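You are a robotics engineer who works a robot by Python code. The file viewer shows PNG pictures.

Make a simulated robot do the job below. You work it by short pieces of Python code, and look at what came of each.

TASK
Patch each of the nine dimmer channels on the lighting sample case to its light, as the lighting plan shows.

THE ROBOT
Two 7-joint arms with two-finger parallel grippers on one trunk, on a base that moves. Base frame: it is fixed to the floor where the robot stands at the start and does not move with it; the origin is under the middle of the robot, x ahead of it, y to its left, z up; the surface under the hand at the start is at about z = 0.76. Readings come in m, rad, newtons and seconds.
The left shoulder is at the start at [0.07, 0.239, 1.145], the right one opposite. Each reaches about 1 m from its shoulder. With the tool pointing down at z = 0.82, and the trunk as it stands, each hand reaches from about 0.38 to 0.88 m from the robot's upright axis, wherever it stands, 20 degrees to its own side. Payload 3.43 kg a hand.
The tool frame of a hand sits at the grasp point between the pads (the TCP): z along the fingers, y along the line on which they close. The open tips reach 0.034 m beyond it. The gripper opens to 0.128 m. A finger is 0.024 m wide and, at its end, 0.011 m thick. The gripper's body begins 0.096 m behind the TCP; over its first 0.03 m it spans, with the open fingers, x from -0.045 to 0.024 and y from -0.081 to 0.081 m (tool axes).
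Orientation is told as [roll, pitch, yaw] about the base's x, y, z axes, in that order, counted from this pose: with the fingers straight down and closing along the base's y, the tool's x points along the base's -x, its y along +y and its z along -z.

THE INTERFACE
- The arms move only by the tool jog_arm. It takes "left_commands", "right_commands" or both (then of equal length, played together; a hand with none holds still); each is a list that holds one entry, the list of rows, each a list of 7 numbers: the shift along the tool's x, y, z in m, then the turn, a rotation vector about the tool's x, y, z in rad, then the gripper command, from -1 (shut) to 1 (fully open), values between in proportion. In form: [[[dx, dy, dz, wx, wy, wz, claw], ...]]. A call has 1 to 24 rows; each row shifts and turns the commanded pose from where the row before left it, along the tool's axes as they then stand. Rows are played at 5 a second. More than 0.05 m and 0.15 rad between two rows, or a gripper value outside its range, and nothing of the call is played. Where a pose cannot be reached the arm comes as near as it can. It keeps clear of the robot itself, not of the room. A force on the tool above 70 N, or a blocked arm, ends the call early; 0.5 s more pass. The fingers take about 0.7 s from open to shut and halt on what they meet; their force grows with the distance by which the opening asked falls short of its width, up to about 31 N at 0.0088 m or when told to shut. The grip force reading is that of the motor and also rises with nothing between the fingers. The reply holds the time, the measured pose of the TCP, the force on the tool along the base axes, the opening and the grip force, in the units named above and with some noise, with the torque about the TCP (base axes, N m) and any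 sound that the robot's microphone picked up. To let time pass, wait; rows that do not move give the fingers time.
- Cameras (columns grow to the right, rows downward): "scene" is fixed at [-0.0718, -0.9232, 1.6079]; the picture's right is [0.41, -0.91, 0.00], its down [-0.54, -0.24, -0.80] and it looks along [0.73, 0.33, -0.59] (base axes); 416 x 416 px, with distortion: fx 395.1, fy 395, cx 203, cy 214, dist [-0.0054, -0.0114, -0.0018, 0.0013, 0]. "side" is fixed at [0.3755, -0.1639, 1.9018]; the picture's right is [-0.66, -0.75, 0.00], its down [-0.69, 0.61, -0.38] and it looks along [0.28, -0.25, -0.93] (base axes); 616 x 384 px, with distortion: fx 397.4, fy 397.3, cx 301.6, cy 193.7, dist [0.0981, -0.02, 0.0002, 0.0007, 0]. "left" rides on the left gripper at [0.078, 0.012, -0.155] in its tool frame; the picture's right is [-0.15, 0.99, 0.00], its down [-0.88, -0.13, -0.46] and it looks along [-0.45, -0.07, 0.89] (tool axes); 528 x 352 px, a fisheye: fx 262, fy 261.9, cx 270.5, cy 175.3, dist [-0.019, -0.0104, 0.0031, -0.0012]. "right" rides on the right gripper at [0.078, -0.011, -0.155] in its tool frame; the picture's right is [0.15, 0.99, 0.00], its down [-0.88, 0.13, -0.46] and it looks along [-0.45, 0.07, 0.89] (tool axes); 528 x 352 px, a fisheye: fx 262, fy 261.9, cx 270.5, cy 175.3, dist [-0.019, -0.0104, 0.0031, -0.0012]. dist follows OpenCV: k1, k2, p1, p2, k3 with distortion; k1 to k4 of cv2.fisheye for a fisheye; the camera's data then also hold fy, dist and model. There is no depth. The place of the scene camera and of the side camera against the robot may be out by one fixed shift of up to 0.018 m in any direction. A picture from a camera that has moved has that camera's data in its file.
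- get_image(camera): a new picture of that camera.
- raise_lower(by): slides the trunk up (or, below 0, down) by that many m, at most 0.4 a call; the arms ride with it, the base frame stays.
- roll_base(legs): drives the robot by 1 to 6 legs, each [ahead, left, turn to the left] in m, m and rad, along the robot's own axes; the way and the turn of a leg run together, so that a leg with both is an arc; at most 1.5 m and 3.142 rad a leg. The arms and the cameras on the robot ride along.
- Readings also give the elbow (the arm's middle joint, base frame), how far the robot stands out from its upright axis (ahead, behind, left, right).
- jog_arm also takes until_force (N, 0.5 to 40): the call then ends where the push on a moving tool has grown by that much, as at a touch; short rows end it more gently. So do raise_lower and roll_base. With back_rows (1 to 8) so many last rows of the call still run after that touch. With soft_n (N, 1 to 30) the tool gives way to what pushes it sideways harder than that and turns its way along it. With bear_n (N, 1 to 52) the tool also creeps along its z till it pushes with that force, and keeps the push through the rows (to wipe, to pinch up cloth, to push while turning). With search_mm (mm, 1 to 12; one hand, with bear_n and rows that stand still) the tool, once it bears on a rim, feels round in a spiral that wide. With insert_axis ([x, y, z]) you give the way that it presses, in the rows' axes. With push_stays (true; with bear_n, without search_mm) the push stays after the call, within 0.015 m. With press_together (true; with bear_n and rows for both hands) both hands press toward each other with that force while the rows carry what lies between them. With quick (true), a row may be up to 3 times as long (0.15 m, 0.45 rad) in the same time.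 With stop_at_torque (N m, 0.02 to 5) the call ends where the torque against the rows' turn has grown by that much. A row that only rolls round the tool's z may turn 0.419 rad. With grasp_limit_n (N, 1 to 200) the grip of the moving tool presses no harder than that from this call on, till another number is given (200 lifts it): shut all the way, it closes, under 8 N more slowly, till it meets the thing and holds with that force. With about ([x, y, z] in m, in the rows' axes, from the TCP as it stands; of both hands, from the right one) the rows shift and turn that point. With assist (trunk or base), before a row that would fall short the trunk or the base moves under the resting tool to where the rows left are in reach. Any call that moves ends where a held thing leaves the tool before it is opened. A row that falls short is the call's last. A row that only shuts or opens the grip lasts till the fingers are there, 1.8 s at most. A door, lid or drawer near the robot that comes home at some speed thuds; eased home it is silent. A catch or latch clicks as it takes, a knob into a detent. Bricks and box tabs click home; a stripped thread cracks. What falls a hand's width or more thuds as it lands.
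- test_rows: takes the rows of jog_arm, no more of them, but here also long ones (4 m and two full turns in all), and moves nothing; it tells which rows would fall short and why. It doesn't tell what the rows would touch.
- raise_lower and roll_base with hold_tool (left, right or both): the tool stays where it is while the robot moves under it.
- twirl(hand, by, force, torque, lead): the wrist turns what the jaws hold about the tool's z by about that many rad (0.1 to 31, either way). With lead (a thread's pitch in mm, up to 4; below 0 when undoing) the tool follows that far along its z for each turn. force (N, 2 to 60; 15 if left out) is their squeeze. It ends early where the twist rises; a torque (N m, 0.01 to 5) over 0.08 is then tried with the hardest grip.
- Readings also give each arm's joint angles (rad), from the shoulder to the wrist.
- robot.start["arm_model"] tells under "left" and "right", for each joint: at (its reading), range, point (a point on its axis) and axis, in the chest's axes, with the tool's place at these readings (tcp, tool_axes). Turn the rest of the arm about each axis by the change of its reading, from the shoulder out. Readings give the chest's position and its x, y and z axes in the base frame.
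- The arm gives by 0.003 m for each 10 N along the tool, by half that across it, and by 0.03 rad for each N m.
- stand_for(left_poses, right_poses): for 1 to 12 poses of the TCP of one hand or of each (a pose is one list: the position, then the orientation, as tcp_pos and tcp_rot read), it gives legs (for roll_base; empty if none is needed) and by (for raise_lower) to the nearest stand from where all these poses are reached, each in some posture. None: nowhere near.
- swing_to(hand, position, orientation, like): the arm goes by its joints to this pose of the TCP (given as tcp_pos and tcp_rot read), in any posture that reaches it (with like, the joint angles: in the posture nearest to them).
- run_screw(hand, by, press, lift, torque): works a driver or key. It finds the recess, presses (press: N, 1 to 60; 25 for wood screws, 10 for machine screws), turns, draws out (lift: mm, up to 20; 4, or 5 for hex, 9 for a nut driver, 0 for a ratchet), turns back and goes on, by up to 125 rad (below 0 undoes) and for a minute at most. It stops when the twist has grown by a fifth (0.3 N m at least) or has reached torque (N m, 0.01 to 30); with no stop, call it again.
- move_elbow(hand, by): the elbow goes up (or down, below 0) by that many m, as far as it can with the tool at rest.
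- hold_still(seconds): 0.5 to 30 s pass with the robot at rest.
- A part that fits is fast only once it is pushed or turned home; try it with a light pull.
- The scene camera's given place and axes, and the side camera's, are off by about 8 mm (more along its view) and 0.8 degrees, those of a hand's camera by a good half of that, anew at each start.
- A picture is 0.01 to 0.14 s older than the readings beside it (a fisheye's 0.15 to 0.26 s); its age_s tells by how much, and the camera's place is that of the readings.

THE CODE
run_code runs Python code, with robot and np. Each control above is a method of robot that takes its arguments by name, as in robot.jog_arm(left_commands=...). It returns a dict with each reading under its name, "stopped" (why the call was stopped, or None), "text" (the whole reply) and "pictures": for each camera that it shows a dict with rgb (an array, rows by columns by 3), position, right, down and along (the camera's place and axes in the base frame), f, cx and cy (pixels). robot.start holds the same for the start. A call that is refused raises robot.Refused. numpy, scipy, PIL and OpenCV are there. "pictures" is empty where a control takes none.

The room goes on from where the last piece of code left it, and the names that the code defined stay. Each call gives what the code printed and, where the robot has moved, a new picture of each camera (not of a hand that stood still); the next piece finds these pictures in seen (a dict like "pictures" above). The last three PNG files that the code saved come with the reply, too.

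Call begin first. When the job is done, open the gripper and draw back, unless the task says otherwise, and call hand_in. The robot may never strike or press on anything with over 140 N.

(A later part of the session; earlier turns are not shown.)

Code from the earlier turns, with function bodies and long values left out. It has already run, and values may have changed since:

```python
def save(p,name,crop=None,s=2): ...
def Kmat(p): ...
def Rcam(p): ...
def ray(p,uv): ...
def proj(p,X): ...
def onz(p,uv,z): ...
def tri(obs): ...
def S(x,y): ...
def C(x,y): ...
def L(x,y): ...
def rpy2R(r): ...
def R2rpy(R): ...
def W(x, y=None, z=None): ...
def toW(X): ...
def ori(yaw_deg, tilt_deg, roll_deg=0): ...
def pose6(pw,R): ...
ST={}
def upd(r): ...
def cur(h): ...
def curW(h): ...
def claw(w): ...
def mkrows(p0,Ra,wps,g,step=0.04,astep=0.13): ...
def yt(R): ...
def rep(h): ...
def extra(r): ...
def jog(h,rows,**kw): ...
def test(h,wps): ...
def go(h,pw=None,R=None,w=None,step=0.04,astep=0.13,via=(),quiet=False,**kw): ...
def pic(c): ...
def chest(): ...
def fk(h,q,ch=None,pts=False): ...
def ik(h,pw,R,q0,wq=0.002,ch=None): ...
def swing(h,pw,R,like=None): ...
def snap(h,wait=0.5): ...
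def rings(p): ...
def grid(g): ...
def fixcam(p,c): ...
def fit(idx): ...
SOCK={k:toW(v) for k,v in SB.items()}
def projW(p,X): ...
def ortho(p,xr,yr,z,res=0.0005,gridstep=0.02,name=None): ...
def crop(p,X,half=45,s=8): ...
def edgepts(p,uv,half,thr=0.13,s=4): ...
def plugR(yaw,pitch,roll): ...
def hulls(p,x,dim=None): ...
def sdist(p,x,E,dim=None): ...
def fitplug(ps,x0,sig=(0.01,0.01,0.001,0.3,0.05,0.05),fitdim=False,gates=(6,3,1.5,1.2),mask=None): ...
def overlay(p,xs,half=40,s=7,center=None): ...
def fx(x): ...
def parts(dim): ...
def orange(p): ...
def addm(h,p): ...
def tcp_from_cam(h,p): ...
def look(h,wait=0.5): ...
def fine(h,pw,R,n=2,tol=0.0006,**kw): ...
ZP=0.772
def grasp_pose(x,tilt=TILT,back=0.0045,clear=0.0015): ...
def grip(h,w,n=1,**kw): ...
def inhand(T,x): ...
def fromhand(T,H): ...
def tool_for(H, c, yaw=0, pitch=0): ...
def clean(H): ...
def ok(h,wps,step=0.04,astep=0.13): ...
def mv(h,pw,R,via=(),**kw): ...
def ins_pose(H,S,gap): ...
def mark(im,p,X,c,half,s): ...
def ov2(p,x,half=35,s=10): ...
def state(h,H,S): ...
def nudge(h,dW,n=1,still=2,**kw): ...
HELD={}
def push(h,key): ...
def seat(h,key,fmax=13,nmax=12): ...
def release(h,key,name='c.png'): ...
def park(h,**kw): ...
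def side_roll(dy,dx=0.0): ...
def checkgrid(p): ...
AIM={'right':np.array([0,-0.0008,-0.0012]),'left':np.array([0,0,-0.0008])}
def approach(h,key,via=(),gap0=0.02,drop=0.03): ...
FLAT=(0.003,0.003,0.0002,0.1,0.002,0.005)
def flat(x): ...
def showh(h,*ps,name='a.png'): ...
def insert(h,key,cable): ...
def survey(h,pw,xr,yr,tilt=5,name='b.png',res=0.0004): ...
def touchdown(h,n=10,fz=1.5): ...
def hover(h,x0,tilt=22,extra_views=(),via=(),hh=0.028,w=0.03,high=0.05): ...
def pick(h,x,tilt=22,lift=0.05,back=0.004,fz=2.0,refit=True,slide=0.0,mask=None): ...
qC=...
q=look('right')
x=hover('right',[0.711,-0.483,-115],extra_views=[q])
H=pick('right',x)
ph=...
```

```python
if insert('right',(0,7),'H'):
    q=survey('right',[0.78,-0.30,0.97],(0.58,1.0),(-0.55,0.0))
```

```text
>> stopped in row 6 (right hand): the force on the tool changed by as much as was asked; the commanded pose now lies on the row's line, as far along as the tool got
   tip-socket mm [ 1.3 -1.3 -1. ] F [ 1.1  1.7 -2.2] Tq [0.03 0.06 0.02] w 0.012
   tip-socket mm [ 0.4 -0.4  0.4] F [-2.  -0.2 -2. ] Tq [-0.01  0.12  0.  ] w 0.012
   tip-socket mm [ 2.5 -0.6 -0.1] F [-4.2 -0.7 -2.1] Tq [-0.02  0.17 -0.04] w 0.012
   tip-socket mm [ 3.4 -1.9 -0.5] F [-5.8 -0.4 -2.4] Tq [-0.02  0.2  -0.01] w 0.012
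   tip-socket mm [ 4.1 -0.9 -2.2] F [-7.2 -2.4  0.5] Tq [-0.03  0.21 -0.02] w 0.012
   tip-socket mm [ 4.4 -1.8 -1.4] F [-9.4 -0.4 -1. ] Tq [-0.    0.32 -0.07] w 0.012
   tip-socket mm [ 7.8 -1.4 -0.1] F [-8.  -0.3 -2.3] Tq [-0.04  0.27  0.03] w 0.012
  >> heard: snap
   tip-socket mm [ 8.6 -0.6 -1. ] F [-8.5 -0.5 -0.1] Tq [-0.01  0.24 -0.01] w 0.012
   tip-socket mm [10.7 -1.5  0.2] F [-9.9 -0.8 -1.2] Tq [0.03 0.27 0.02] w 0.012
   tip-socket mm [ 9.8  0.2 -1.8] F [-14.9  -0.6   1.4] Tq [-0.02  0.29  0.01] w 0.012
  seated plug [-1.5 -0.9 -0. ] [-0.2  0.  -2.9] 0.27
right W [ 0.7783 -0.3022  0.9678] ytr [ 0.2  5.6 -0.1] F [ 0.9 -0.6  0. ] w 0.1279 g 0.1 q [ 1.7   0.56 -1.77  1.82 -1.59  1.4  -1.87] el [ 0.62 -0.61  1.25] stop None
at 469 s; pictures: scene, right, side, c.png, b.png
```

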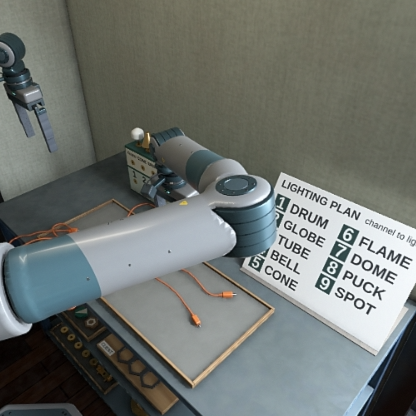

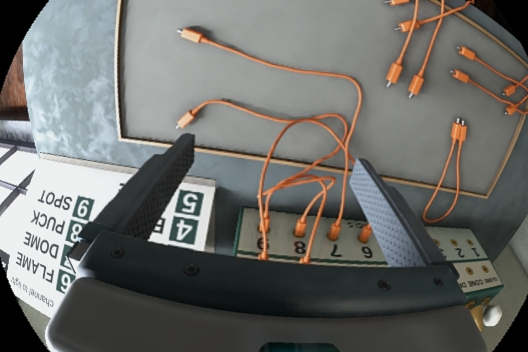

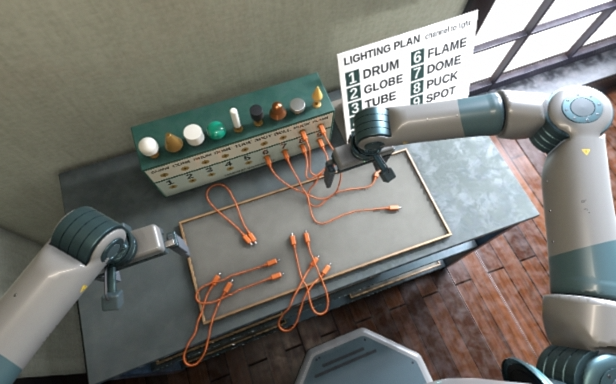

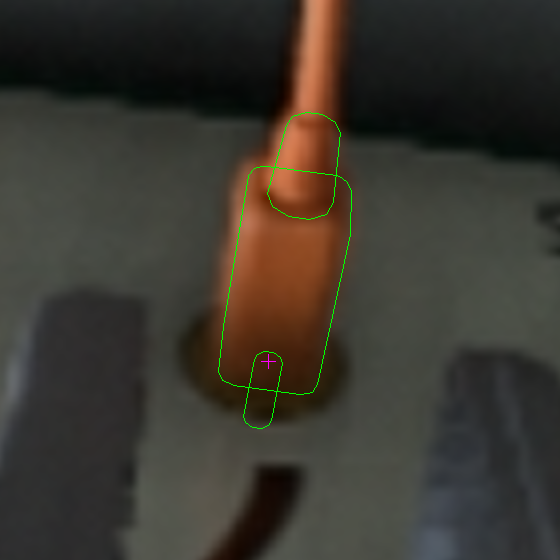

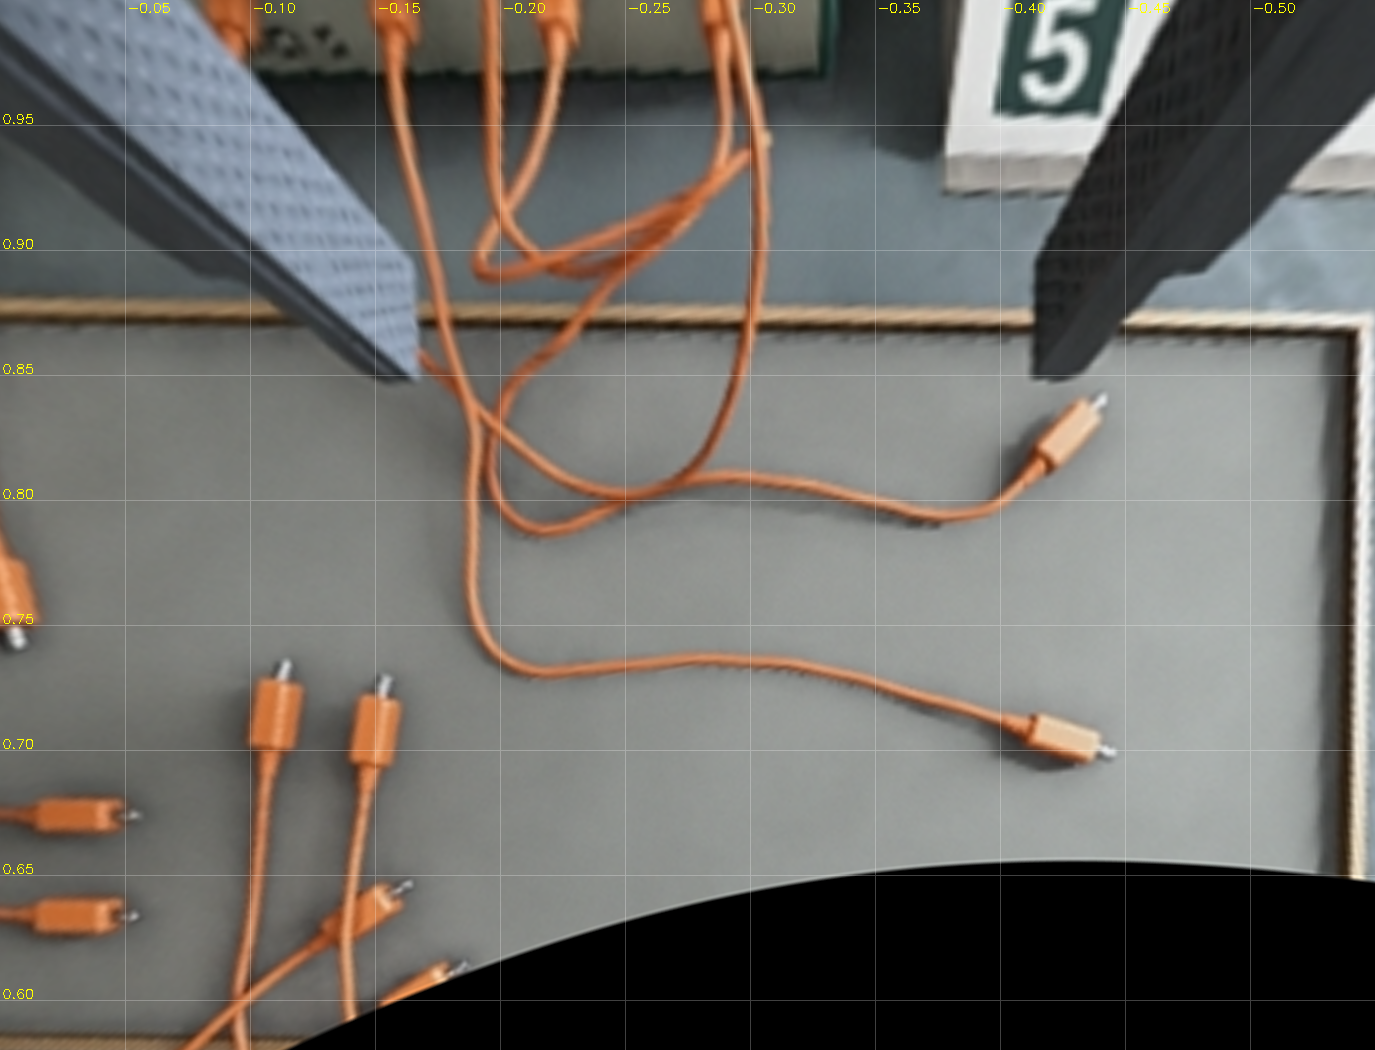

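```python
x=hover('right',[0.826,-0.426,-46],extra_views=[q])
```

```text
right W [ 0.8164 -0.4136  0.8328] ytr [-46.   21.9  -0.3] F [ 0.1 -0.6 -0.6] w 0.0298 g 0.0 q [ 1.56  0.6  -1.96  1.77 -2.02  1.36 -1.03] el [ 0.61 -0.63  1.19] stop None
rear view [ 0.8249 -0.4232  0.772 ] ypr [-42.6  -0.   -0. ] 0.41 [152]
all views [ 0.8258 -0.4241  0.7705] ypr [-42.6  -1.   -2.5] 0.49 [149, 62]
at 472 s; pictures: scene, right, side, a.png
```

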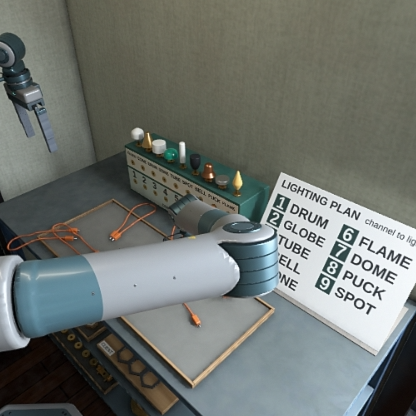

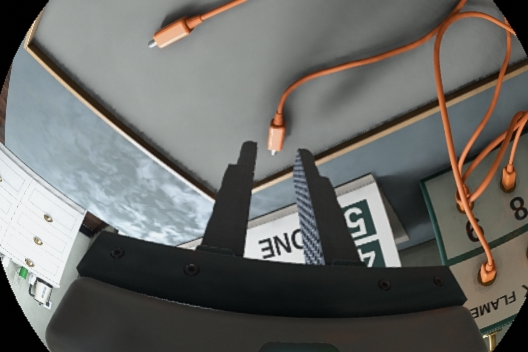

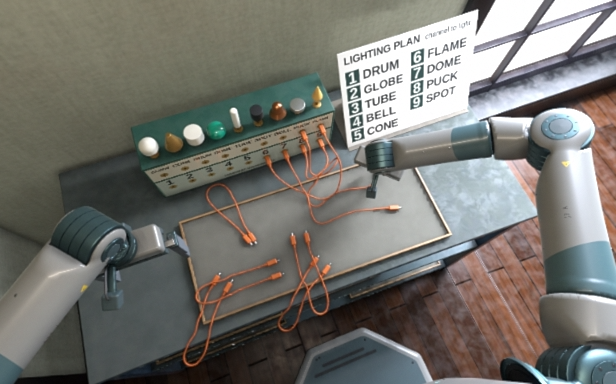

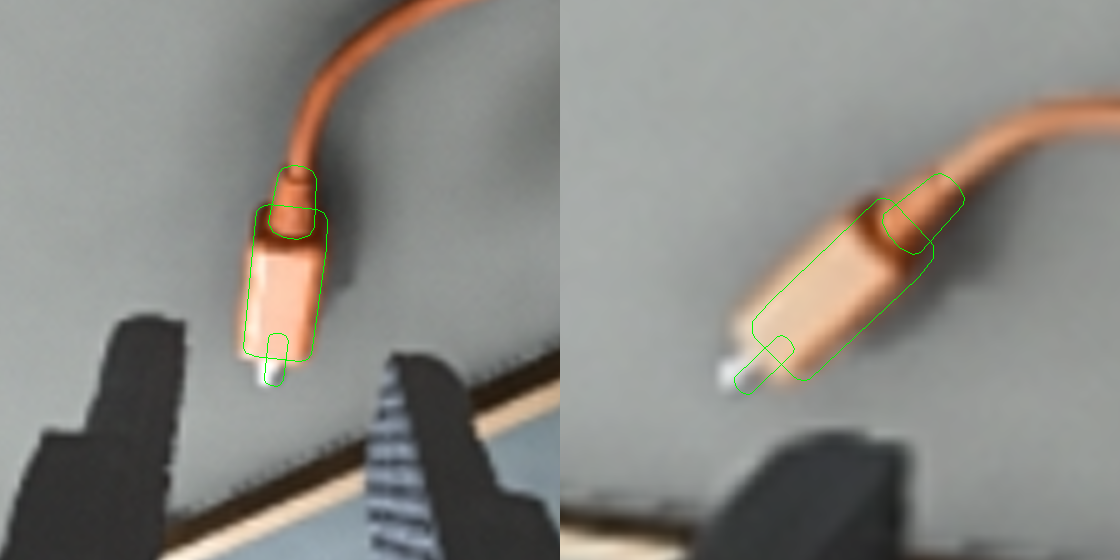

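```python
def approach(h,key,via=(),gap0=0.015,drop=0.025,guard=True):
    H=HELD[h]; S=SOCK[key]+AIM[h]
    pw,R=ins_pose(H,S,gap0)
    kw={'until_force':4.5} if guard else {}
    mv(h,pw,R,via=list(via)+[(pw+[-0.003,0,drop],R)],step=0.025,astep=0.1,quiet=True,**kw)
    pw,R=ins_pose(H,S,0.004); go(h,pw,R,step=0.008,quiet=True); ph=fine(h,pw,R,n=1,tol=0.0012); rep(h); checkgrid(ph)
    x=fromhand(ph['T'],H); print('   tip-socket mm',np.round((x[:3]+plugR(*x[3:6])[:,0]*0.023-SOCK[key])*1000,1))
    return ph
H=pick('right',x)
ph=approach('right',(1,6),via=[tool_for(H,[0.76,-0.36,0.86],-20),tool_for(H,[0.76,-0.22,0.90],0),tool_for(H,[0.84,-0.13,0.92],10)]); showh('right',ph)
```

```text
right W [ 0.8136 -0.4124  0.803 ] ytr [-42.6  22.    0.1] F [-1.2 -0.   3.9] w 0.0299 g 0.4 q [ 1.51  0.6  -1.98  1.76 -2.09  1.31 -1.06] el [ 0.61 -0.63  1.17] stop None
  steps 4 z over nominal mm 1.0
  low view [ 0.824 -0.423  0.773] ypr [-42.8  -0.   -0. ] 0.52 [172]
  in hand [-0.0025 -0.0009  0.0334]
right W [ 0.8133 -0.4123  0.803 ] ytr [-42.6  22.    0. ] F [-1.5 -0.8  5.6] w 0.0119 g 31.1 q [ 1.51  0.6  -1.98  1.75 -2.08  1.31 -1.06] el [ 0.61 -0.63  1.17] stop None
right W [ 0.815  -0.4126  0.8503] ytr [-43.  22.   0.] F [-0.2 -0.1  1. ] w 0.0119 g 30.8 q [ 1.58  0.62 -1.95  1.8  -2.02  1.37 -1.08] el [ 0.6  -0.64  1.2 ] stop None
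right W [ 0.9325 -0.1187  0.9248] ytr [ 0.4 22.1  0.4] F [-1.1 -0.2  0.4] w 0.0119 g 31.0 q [ 1.62  0.06 -1.83  1.18 -1.8   1.19 -1.92] el [ 0.66 -0.4   1.22] stop None
grid check n 8 dy,dz mm [-0.8  0.2]
   tip-socket mm [-4.4 -0.9  0.3]
at 504 s; pictures: scene, right, side, b.png, a.png
```

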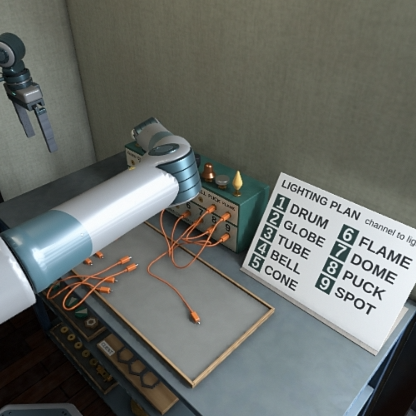

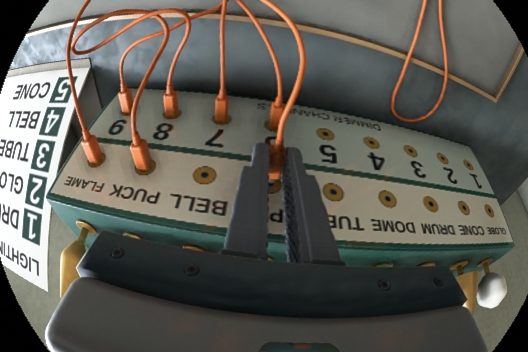

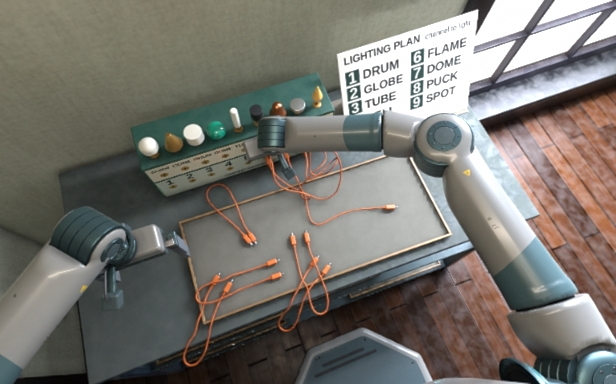

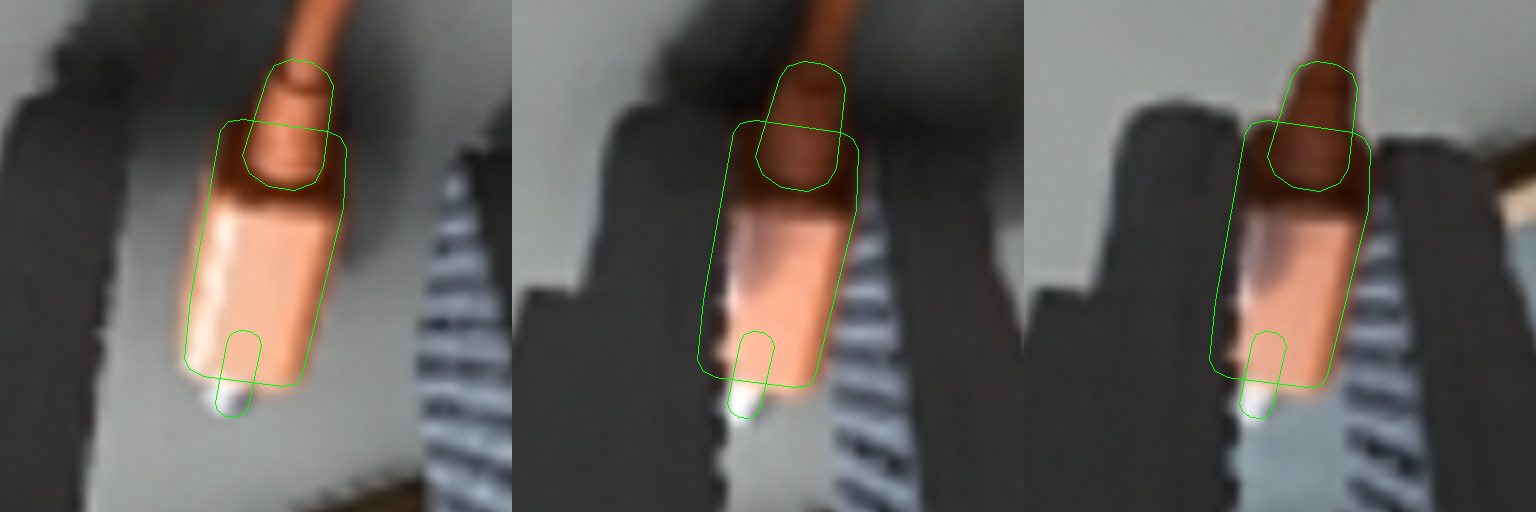

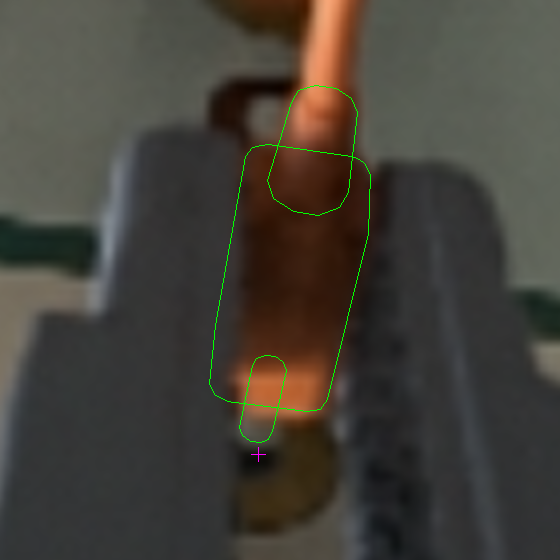

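```python
if insert('right',(1,6),'I'):
    q=survey('right',[0.74,-0.22,1.0],(0.55,1.0),(-0.52,0.10))
```

```text
>> stopped in row 6 (right hand): the force on the tool changed by as much as was asked; the commanded pose now lies on the row's line, as far along as the tool got
   tip-socket mm [ 2.6 -0.9 -0.7] F [ 0.6  0.1 -3.3] Tq [0.04 0.07 0.03] w 0.0119
   tip-socket mm [ 2.7 -0.2 -1.5] F [-5.4 -1.9 -0.5] Tq [-0.03  0.14 -0.05] w 0.0119
   tip-socket mm [ 4.7 -0.1 -1.1] F [-6.1 -2.5  0.6] Tq [-0.06  0.18 -0.06] w 0.0119
   tip-socket mm [ 4.7 -0.4 -1.6] F [-8.  -2.3 -0.7] Tq [-0.05  0.26 -0.05] w 0.0119
   tip-socket mm [ 6.2 -0.4 -1.2] F [-10.4  -0.8   0.6] Tq [-0.06  0.29 -0.05] w 0.0119
   tip-socket mm [ 7.1 -0.1 -0.7] F [-7.8 -0.2 -0.4] Tq [-0.06  0.24 -0.01] w 0.0119
  >> heard: snap
   tip-socket mm [ 8.7 -0.6 -1.4] F [-8.1 -0.3 -0.4] Tq [-0.02  0.24  0.03] w 0.0119
   tip-socket mm [10.5 -1.2 -0.6] F [-8.7  1.  -0.2] Tq [-0.04  0.32  0.  ] w 0.0119
   tip-socket mm [ 9.8 -0.1 -0.8] F [-14.2  -1.   -0.4] Tq [-0.04  0.41 -0.06] w 0.0119
  seated plug [ 0.4 -1.5  0. ] [ -1.    8.8 -13.5] 0.4
right W [ 0.7404 -0.2204  1.001 ] ytr [-0.2  5.1  0.3] F [ 0.7 -0.4 -0.2] w 0.1279 g 0.0 q [ 1.78  0.41 -1.75  1.85 -1.5   1.41 -1.69] el [ 0.63 -0.55  1.28] stop None
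at 523 s; pictures: scene, right, side, c.png, b.png
```

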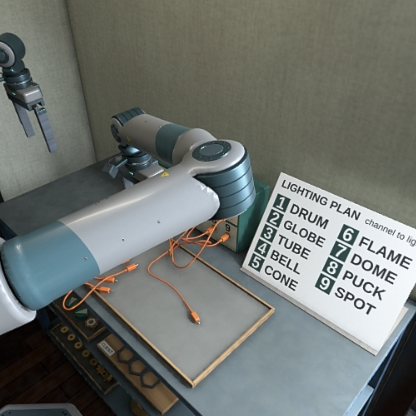

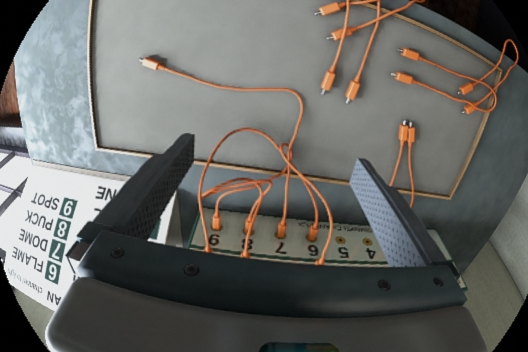

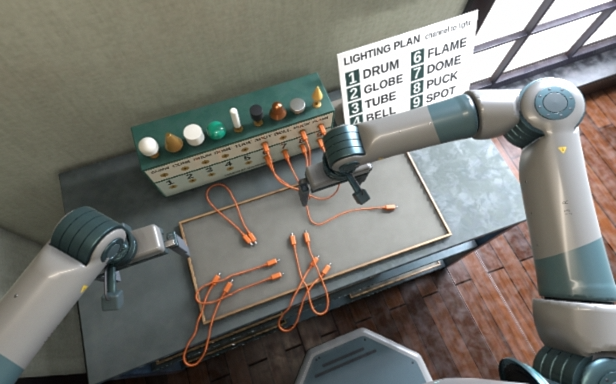

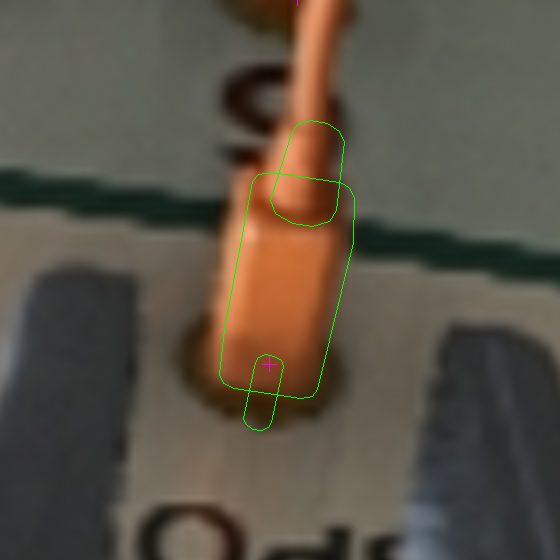

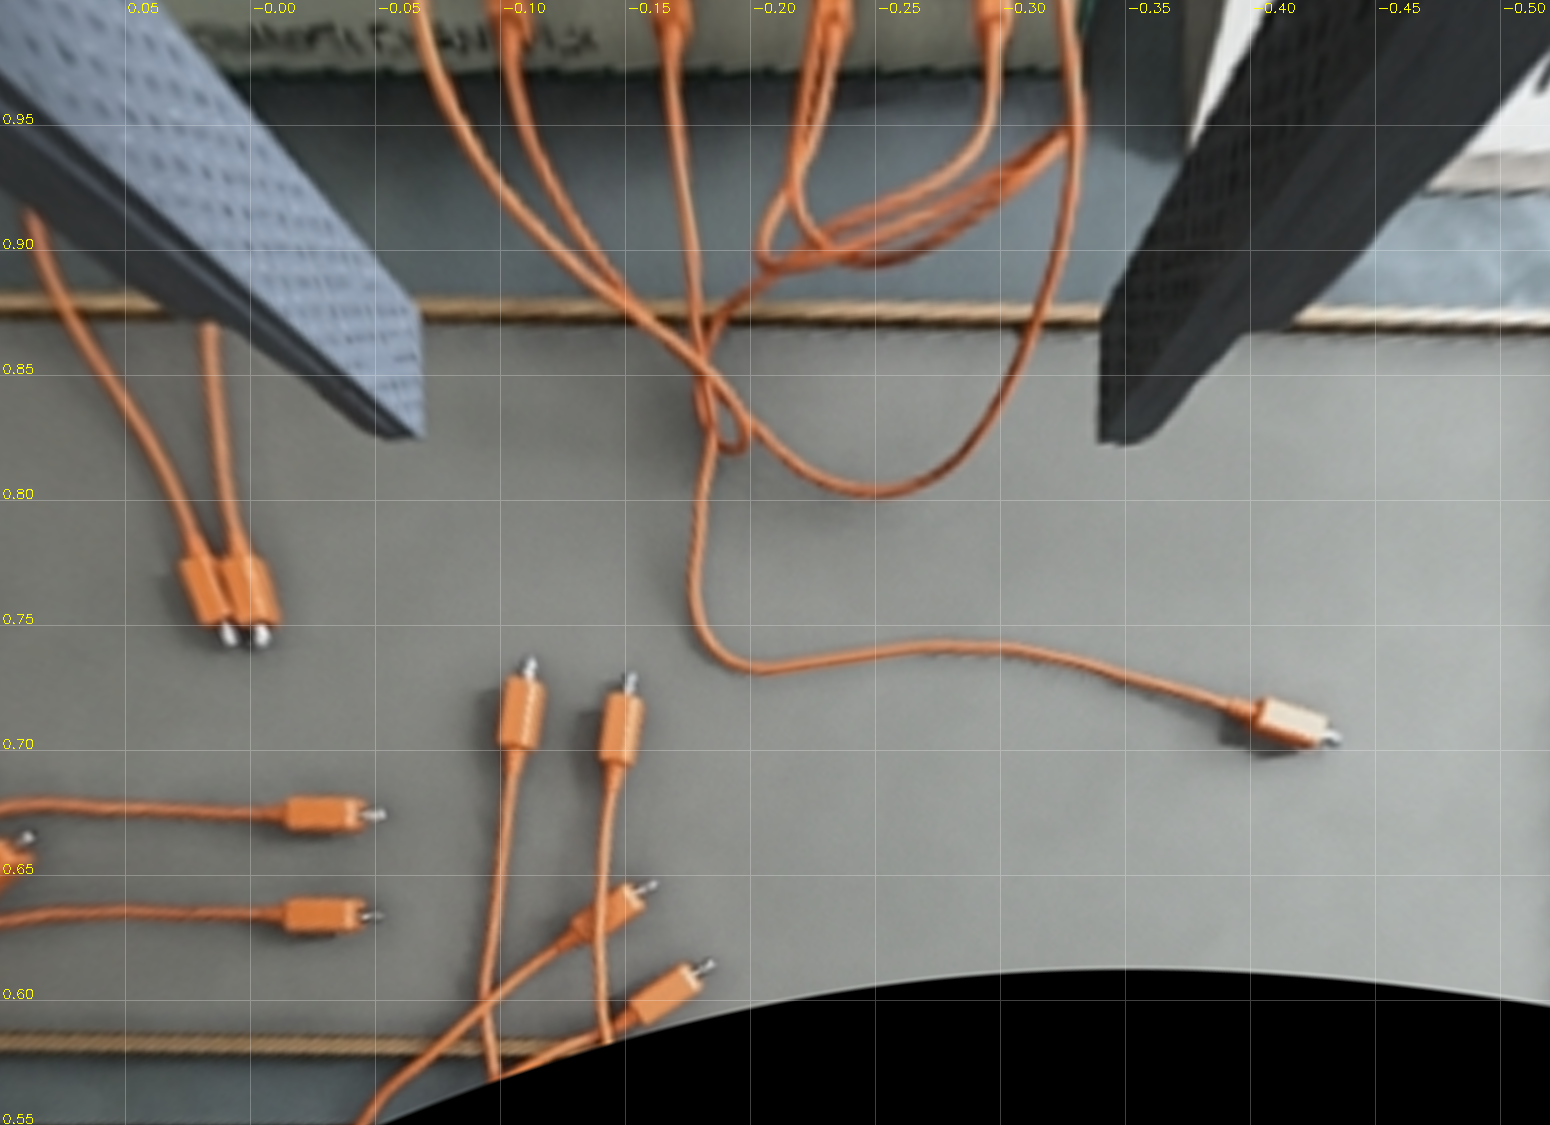

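```python
mv('right',[0.610,-0.182,0.825],ori(-57,0),via=[([0.61,-0.182,0.90],ori(-57,0))],w=0.02); p=look('right')
x1,e,n=fitplug([p,qC],[0.600,-0.166,ZP,np.radians(-57),0,0],sig=FLAT,gates=(4,3,1.5,1.2)); print(fx(x1),e,n)
x2,e,n=fitplug([qC],[0.634,-0.143,ZP,np.radians(-57),0,0],sig=FLAT,gates=(2,1.5,1.2)); print(fx(x2),e,n)
ortho(p,(0.55,0.68),(-0.22,-0.08),ZP,0.00015,0.01,'a.png');
```

```text
right W [ 0.6089 -0.1805  0.8259] ytr [-57.    0.1   0. ] F [ 0.4 -0.1 -0.6] w 0.0203 g 0.0 q [ 1.52  0.28 -1.93  2.05 -1.8   1.27 -0.31] el [ 0.66 -0.5   1.17] stop None
[ 0.6009 -0.1652  0.7721] ypr [-57.1   0.   -5.9] 0.46397688152293504 [192, 140]
[ 0.6331 -0.1426  0.772 ] ypr [-57.3   0.   -0. ] 0.47776524241270113 [126]
at 526 s; pictures: scene, right, side, a.png
```

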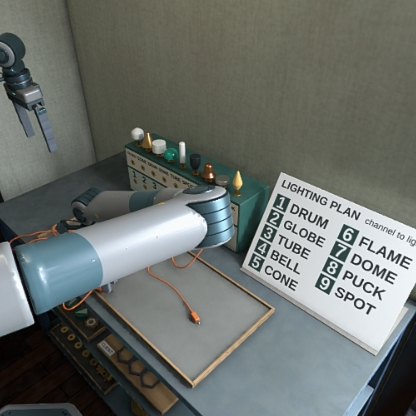

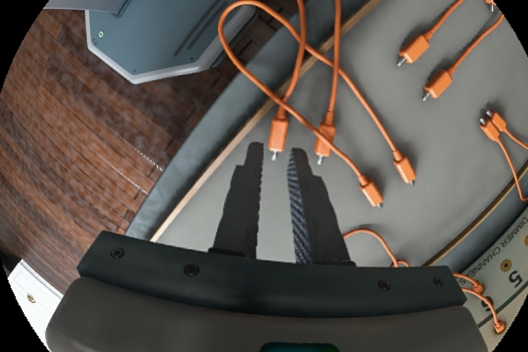

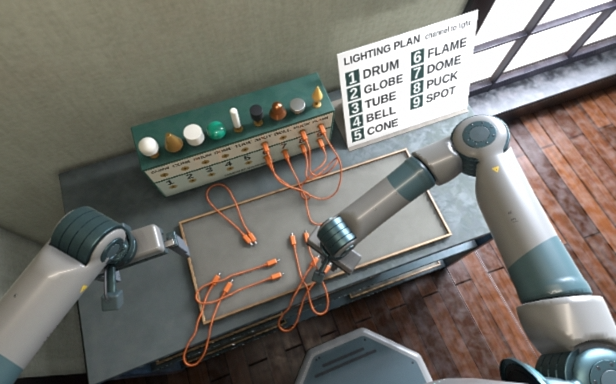

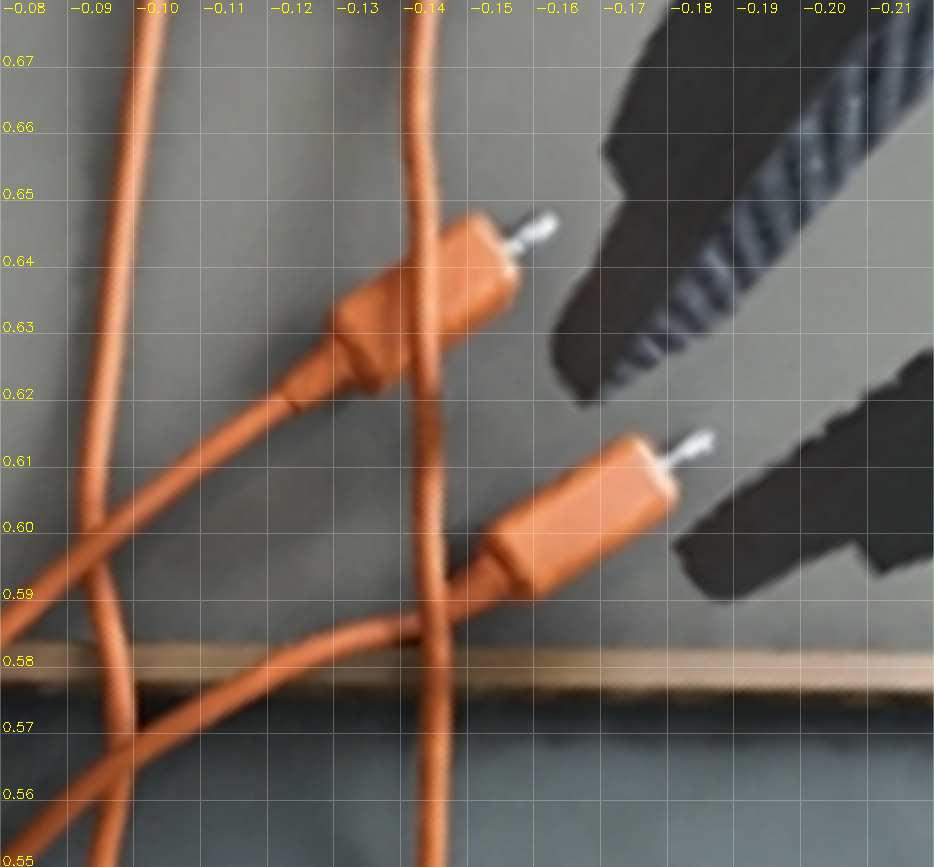

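```python
go('right',[0.6096,-0.1786,0.804],ori(-57,0),step=0.004,until_force=3); touchdown('right',5)
grip('right',0); rep('right'); assert ST['right_gripper_width']>0.009
c=curW('right')
go('right',[0.628,-0.385,0.805],ori(-85,0),via=[(c+[0,0,0.003],ori(-57,0)),([0.625,-0.22,0.805],ori(-72,0))],step=0.01,until_force=4)
p=look('right')
```

```text
right W [ 0.6087 -0.1809  0.8047] ytr [-56.8   0.1  -0. ] F [-0.  -0.2 -1.2] w 0.0203 g 0.2 q [ 1.49  0.28 -1.95  2.03 -1.84  1.25 -0.32] el [ 0.65 -0.5   1.15] stop None
right W [ 0.6091 -0.1812  0.8011] ytr [-56.8   0.1  -0. ] F [-0.5 -0.6  2.8] w 0.0206 g 0.5 q [ 1.48  0.28 -1.95  2.03 -1.84  1.25 -0.32] el [ 0.66 -0.5   1.15] stop None
right W [ 0.6095 -0.1811  0.8011] ytr [-56.8  -0.1   0. ] F [-0.2 -0.2  3. ] w 0.012 g 31.4 q [ 1.48  0.28 -1.95  2.02 -1.84  1.25 -0.32] el [ 0.66 -0.5   1.15] stop None
right W [ 0.6269 -0.3857  0.8043] ytr [-85.    0.4  -0.2] F [ 0.   0.4 -0.1] w 0.012 g 30.9 q [ 1.5   0.78 -2.    2.17 -1.91  1.22 -0.18] el [ 0.56 -0.69  1.17] stop None
at 541 s; pictures: scene, right, side
```

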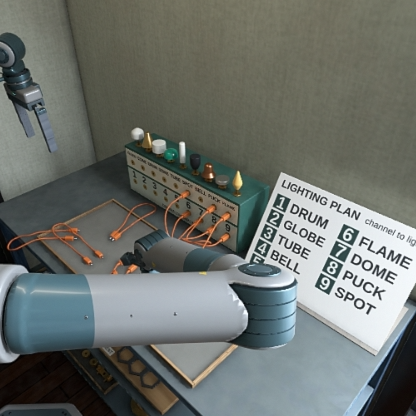

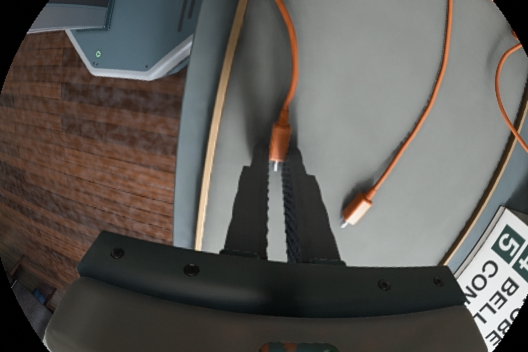

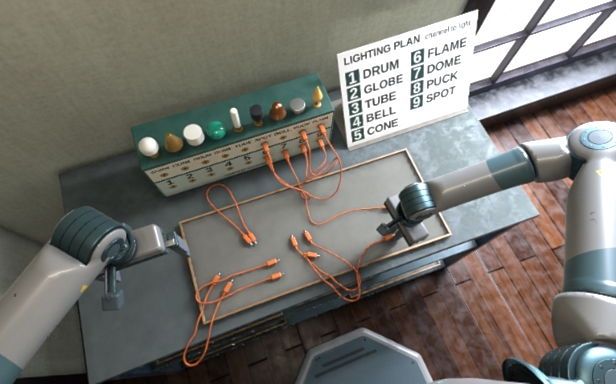

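```python
nudge('right',[0,0,-0.002]); grip('right',0.025)
go('right',curW('right')+[0,0,0.06],step=0.015)
mv('right',[0.62,-0.22,0.92],ori(0,-10),w=0.128); qa=look('right')
mv('right',[0.63,-0.20,0.88],ori(-80,0)); qb=look('right')
ortho(qa,(0.46,0.78),(-0.42,-0.04),ZP,0.0003,0.05,'a.png'); save(qb,'b.png',None,3)
```

```text
right W [ 0.6281 -0.3836  0.8616] ytr [-85.    0.1   0.3] F [-0.6  1.2  0.5] w 0.025 g 0.2 q [ 1.6   0.81 -1.96  2.23 -1.79  1.27 -0.19] el [ 0.56 -0.7   1.21] stop None
right W [ 0.6212 -0.2215  0.9192] ytr [ -0.  -10.5   0. ] F [ 0.  -0.3  0.1] w 0.1284 g 0.0 q [ 1.65  0.41 -1.83  2.02 -1.42  1.33 -1.56] el [ 0.64 -0.55  1.23] stop None
right W [ 0.6289 -0.1996  0.8801] ytr [-80.    0.1  -0.2] F [-0.4  0.5 -0.3] w 0.1284 g 0.0 q [ 1.63  0.34 -1.91  2.07 -1.68  1.27  0.01] el [ 0.65 -0.52  1.22] stop None
at 551 s; pictures: scene, right, side, a.png, b.png
```

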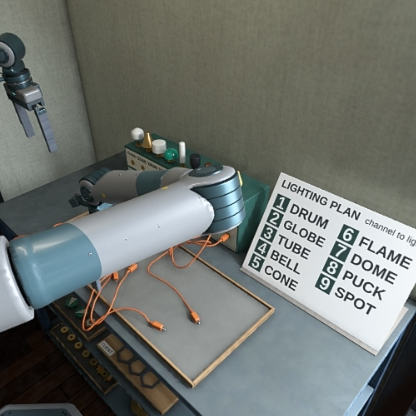

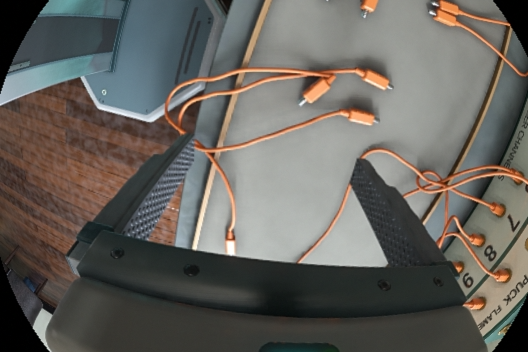

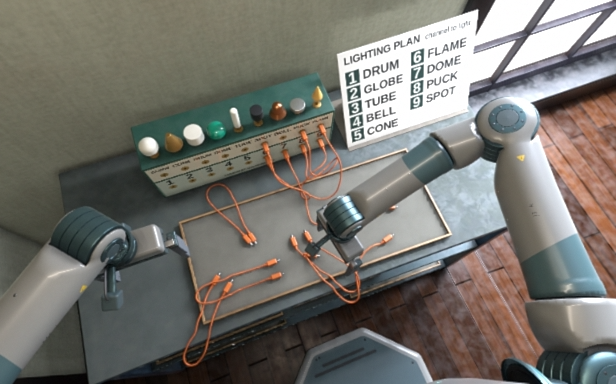

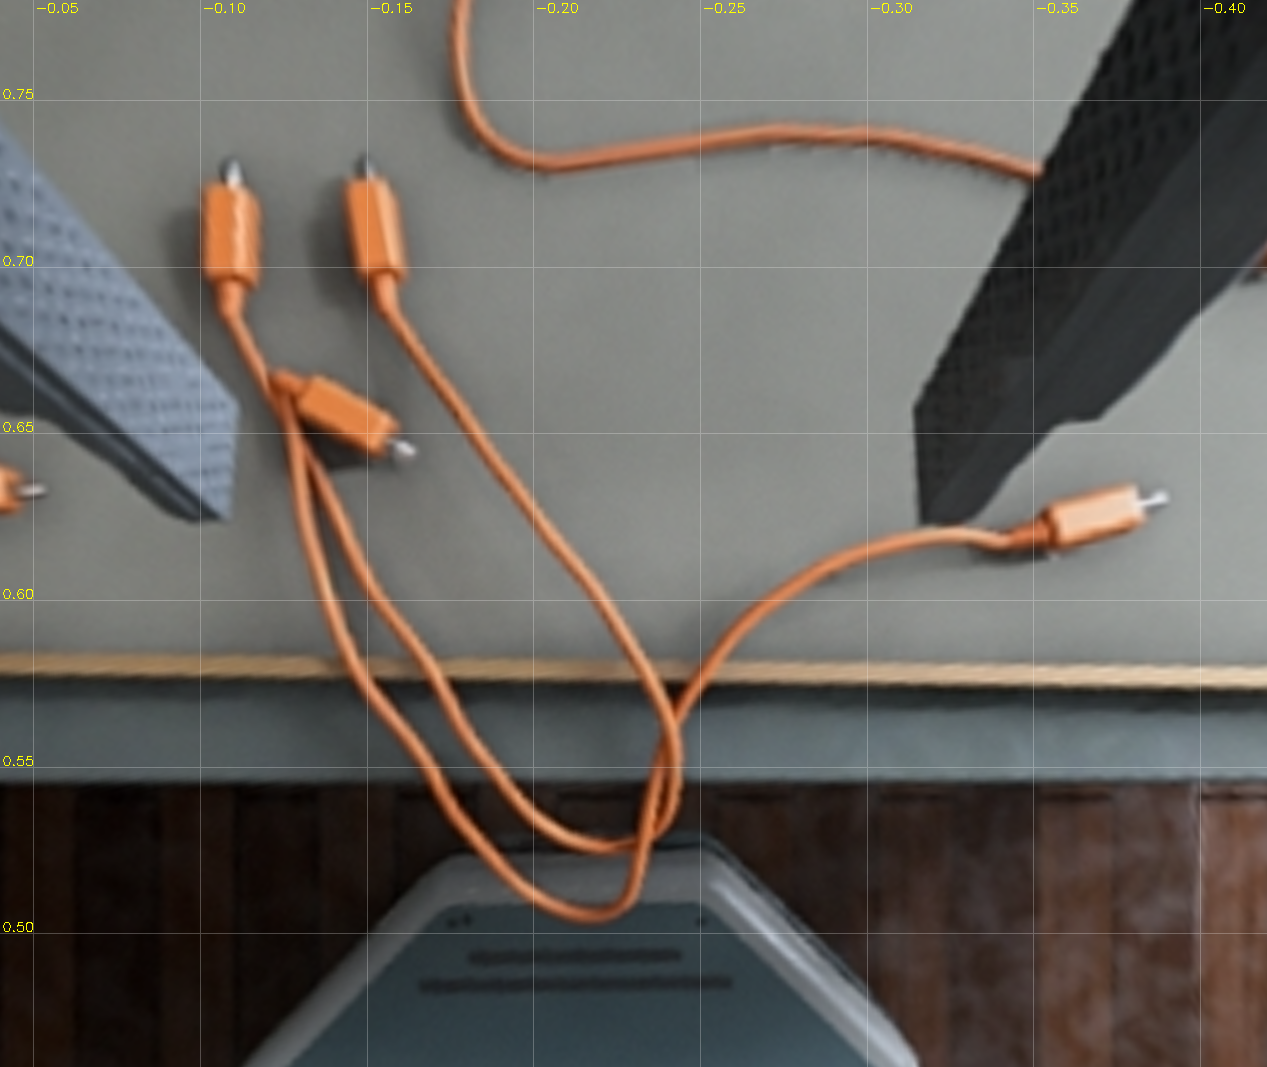

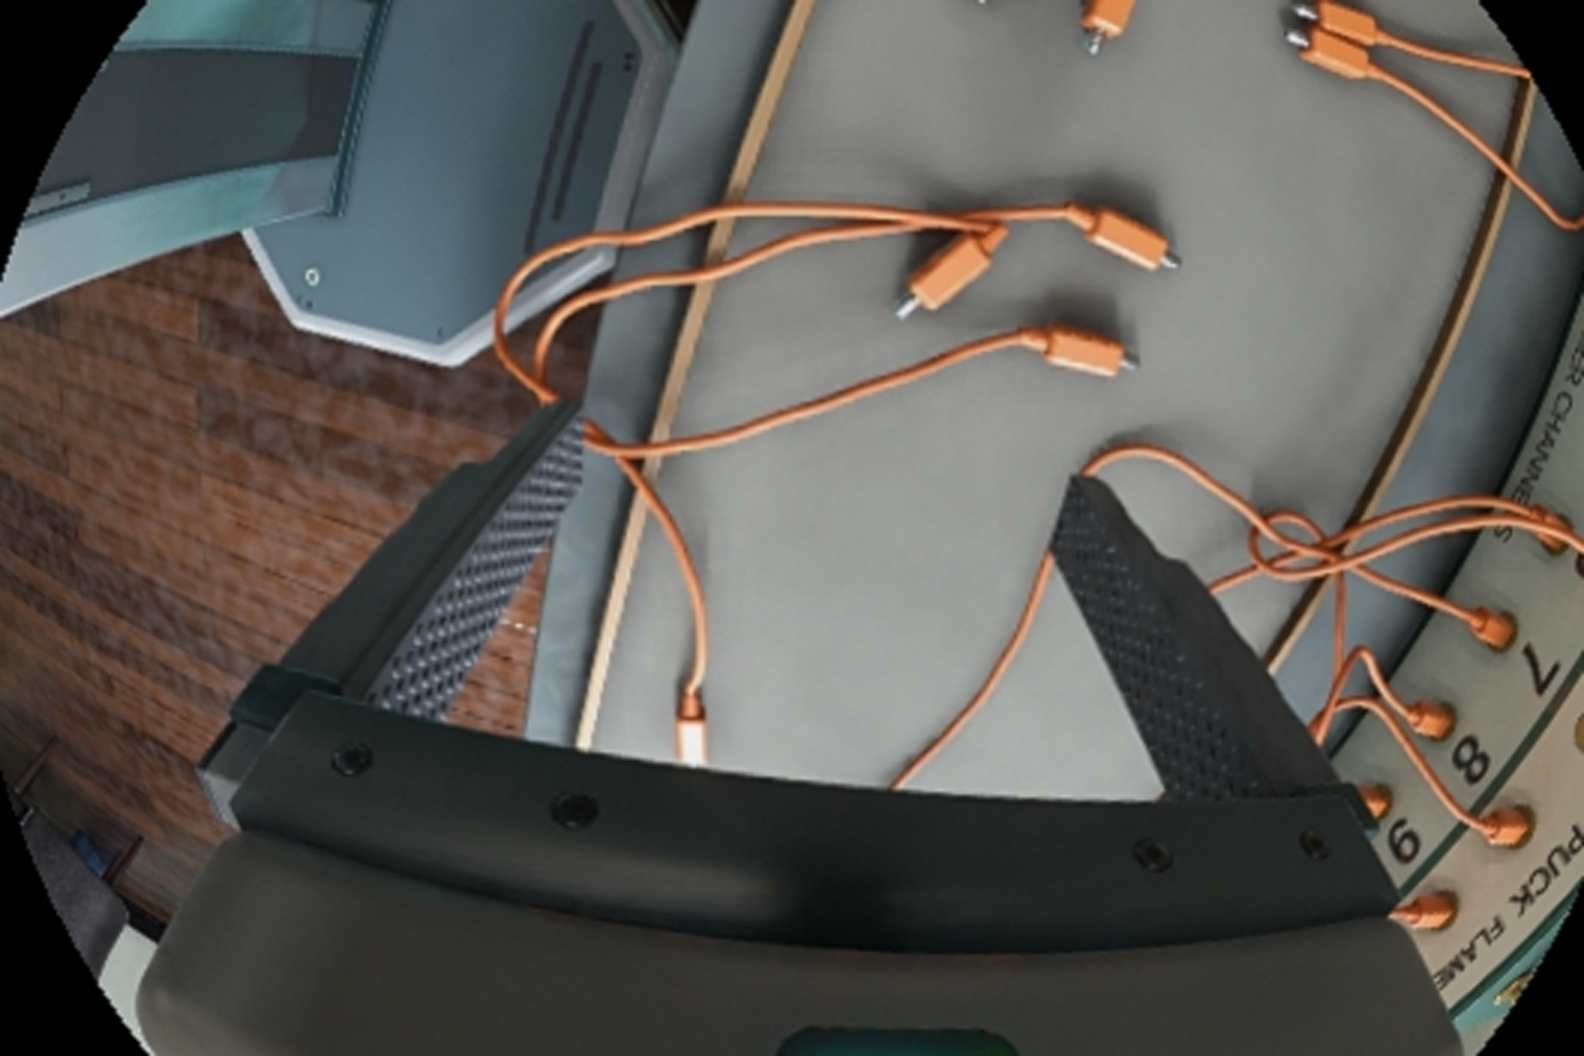

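```python
mv('right',[0.70,-0.30,1.02],ori(0,5))
mv('left',[0.66,0.25,1.12],ori(70,35)); qa=look('left')
mv('left',[0.56,0.28,1.12],ori(95,35)); qb=look('left')
save(qa,'a.png',None,2); save(qb,'b.png',None,2)
```

```text
right W [ 0.6992 -0.3016  1.021 ] ytr [0.3 5.4 0.2] F [-0.2 -0.2 -0.4] w 0.1284 g 0.0 q [ 1.87  0.61 -1.82  2.07 -1.48  1.38 -1.7 ] el [ 0.59 -0.63  1.31] stop None
left W [0.659  0.2485 1.1209] ytr [69.9 35.2 -0.3] F [ 0.4 -0.4 -0.1] w 0.1279 g 0.1 q [ 2.24  0.99 -2.06  2.25 -1.69  1.85 -0.82] el [0.43 0.41 1.35] stop None
left W [0.5579 0.2805 1.121 ] ytr [95.1 35.   0.2] F [ 0.2 -0.2 -0.1] w 0.1279 g 0.0 q [ 2.37  1.08 -2.18  2.35 -1.46  1.99 -0.4 ] el [0.39 0.43 1.36] stop None
at 559 s; pictures: scene, right, left, side, a.png, b.png
```

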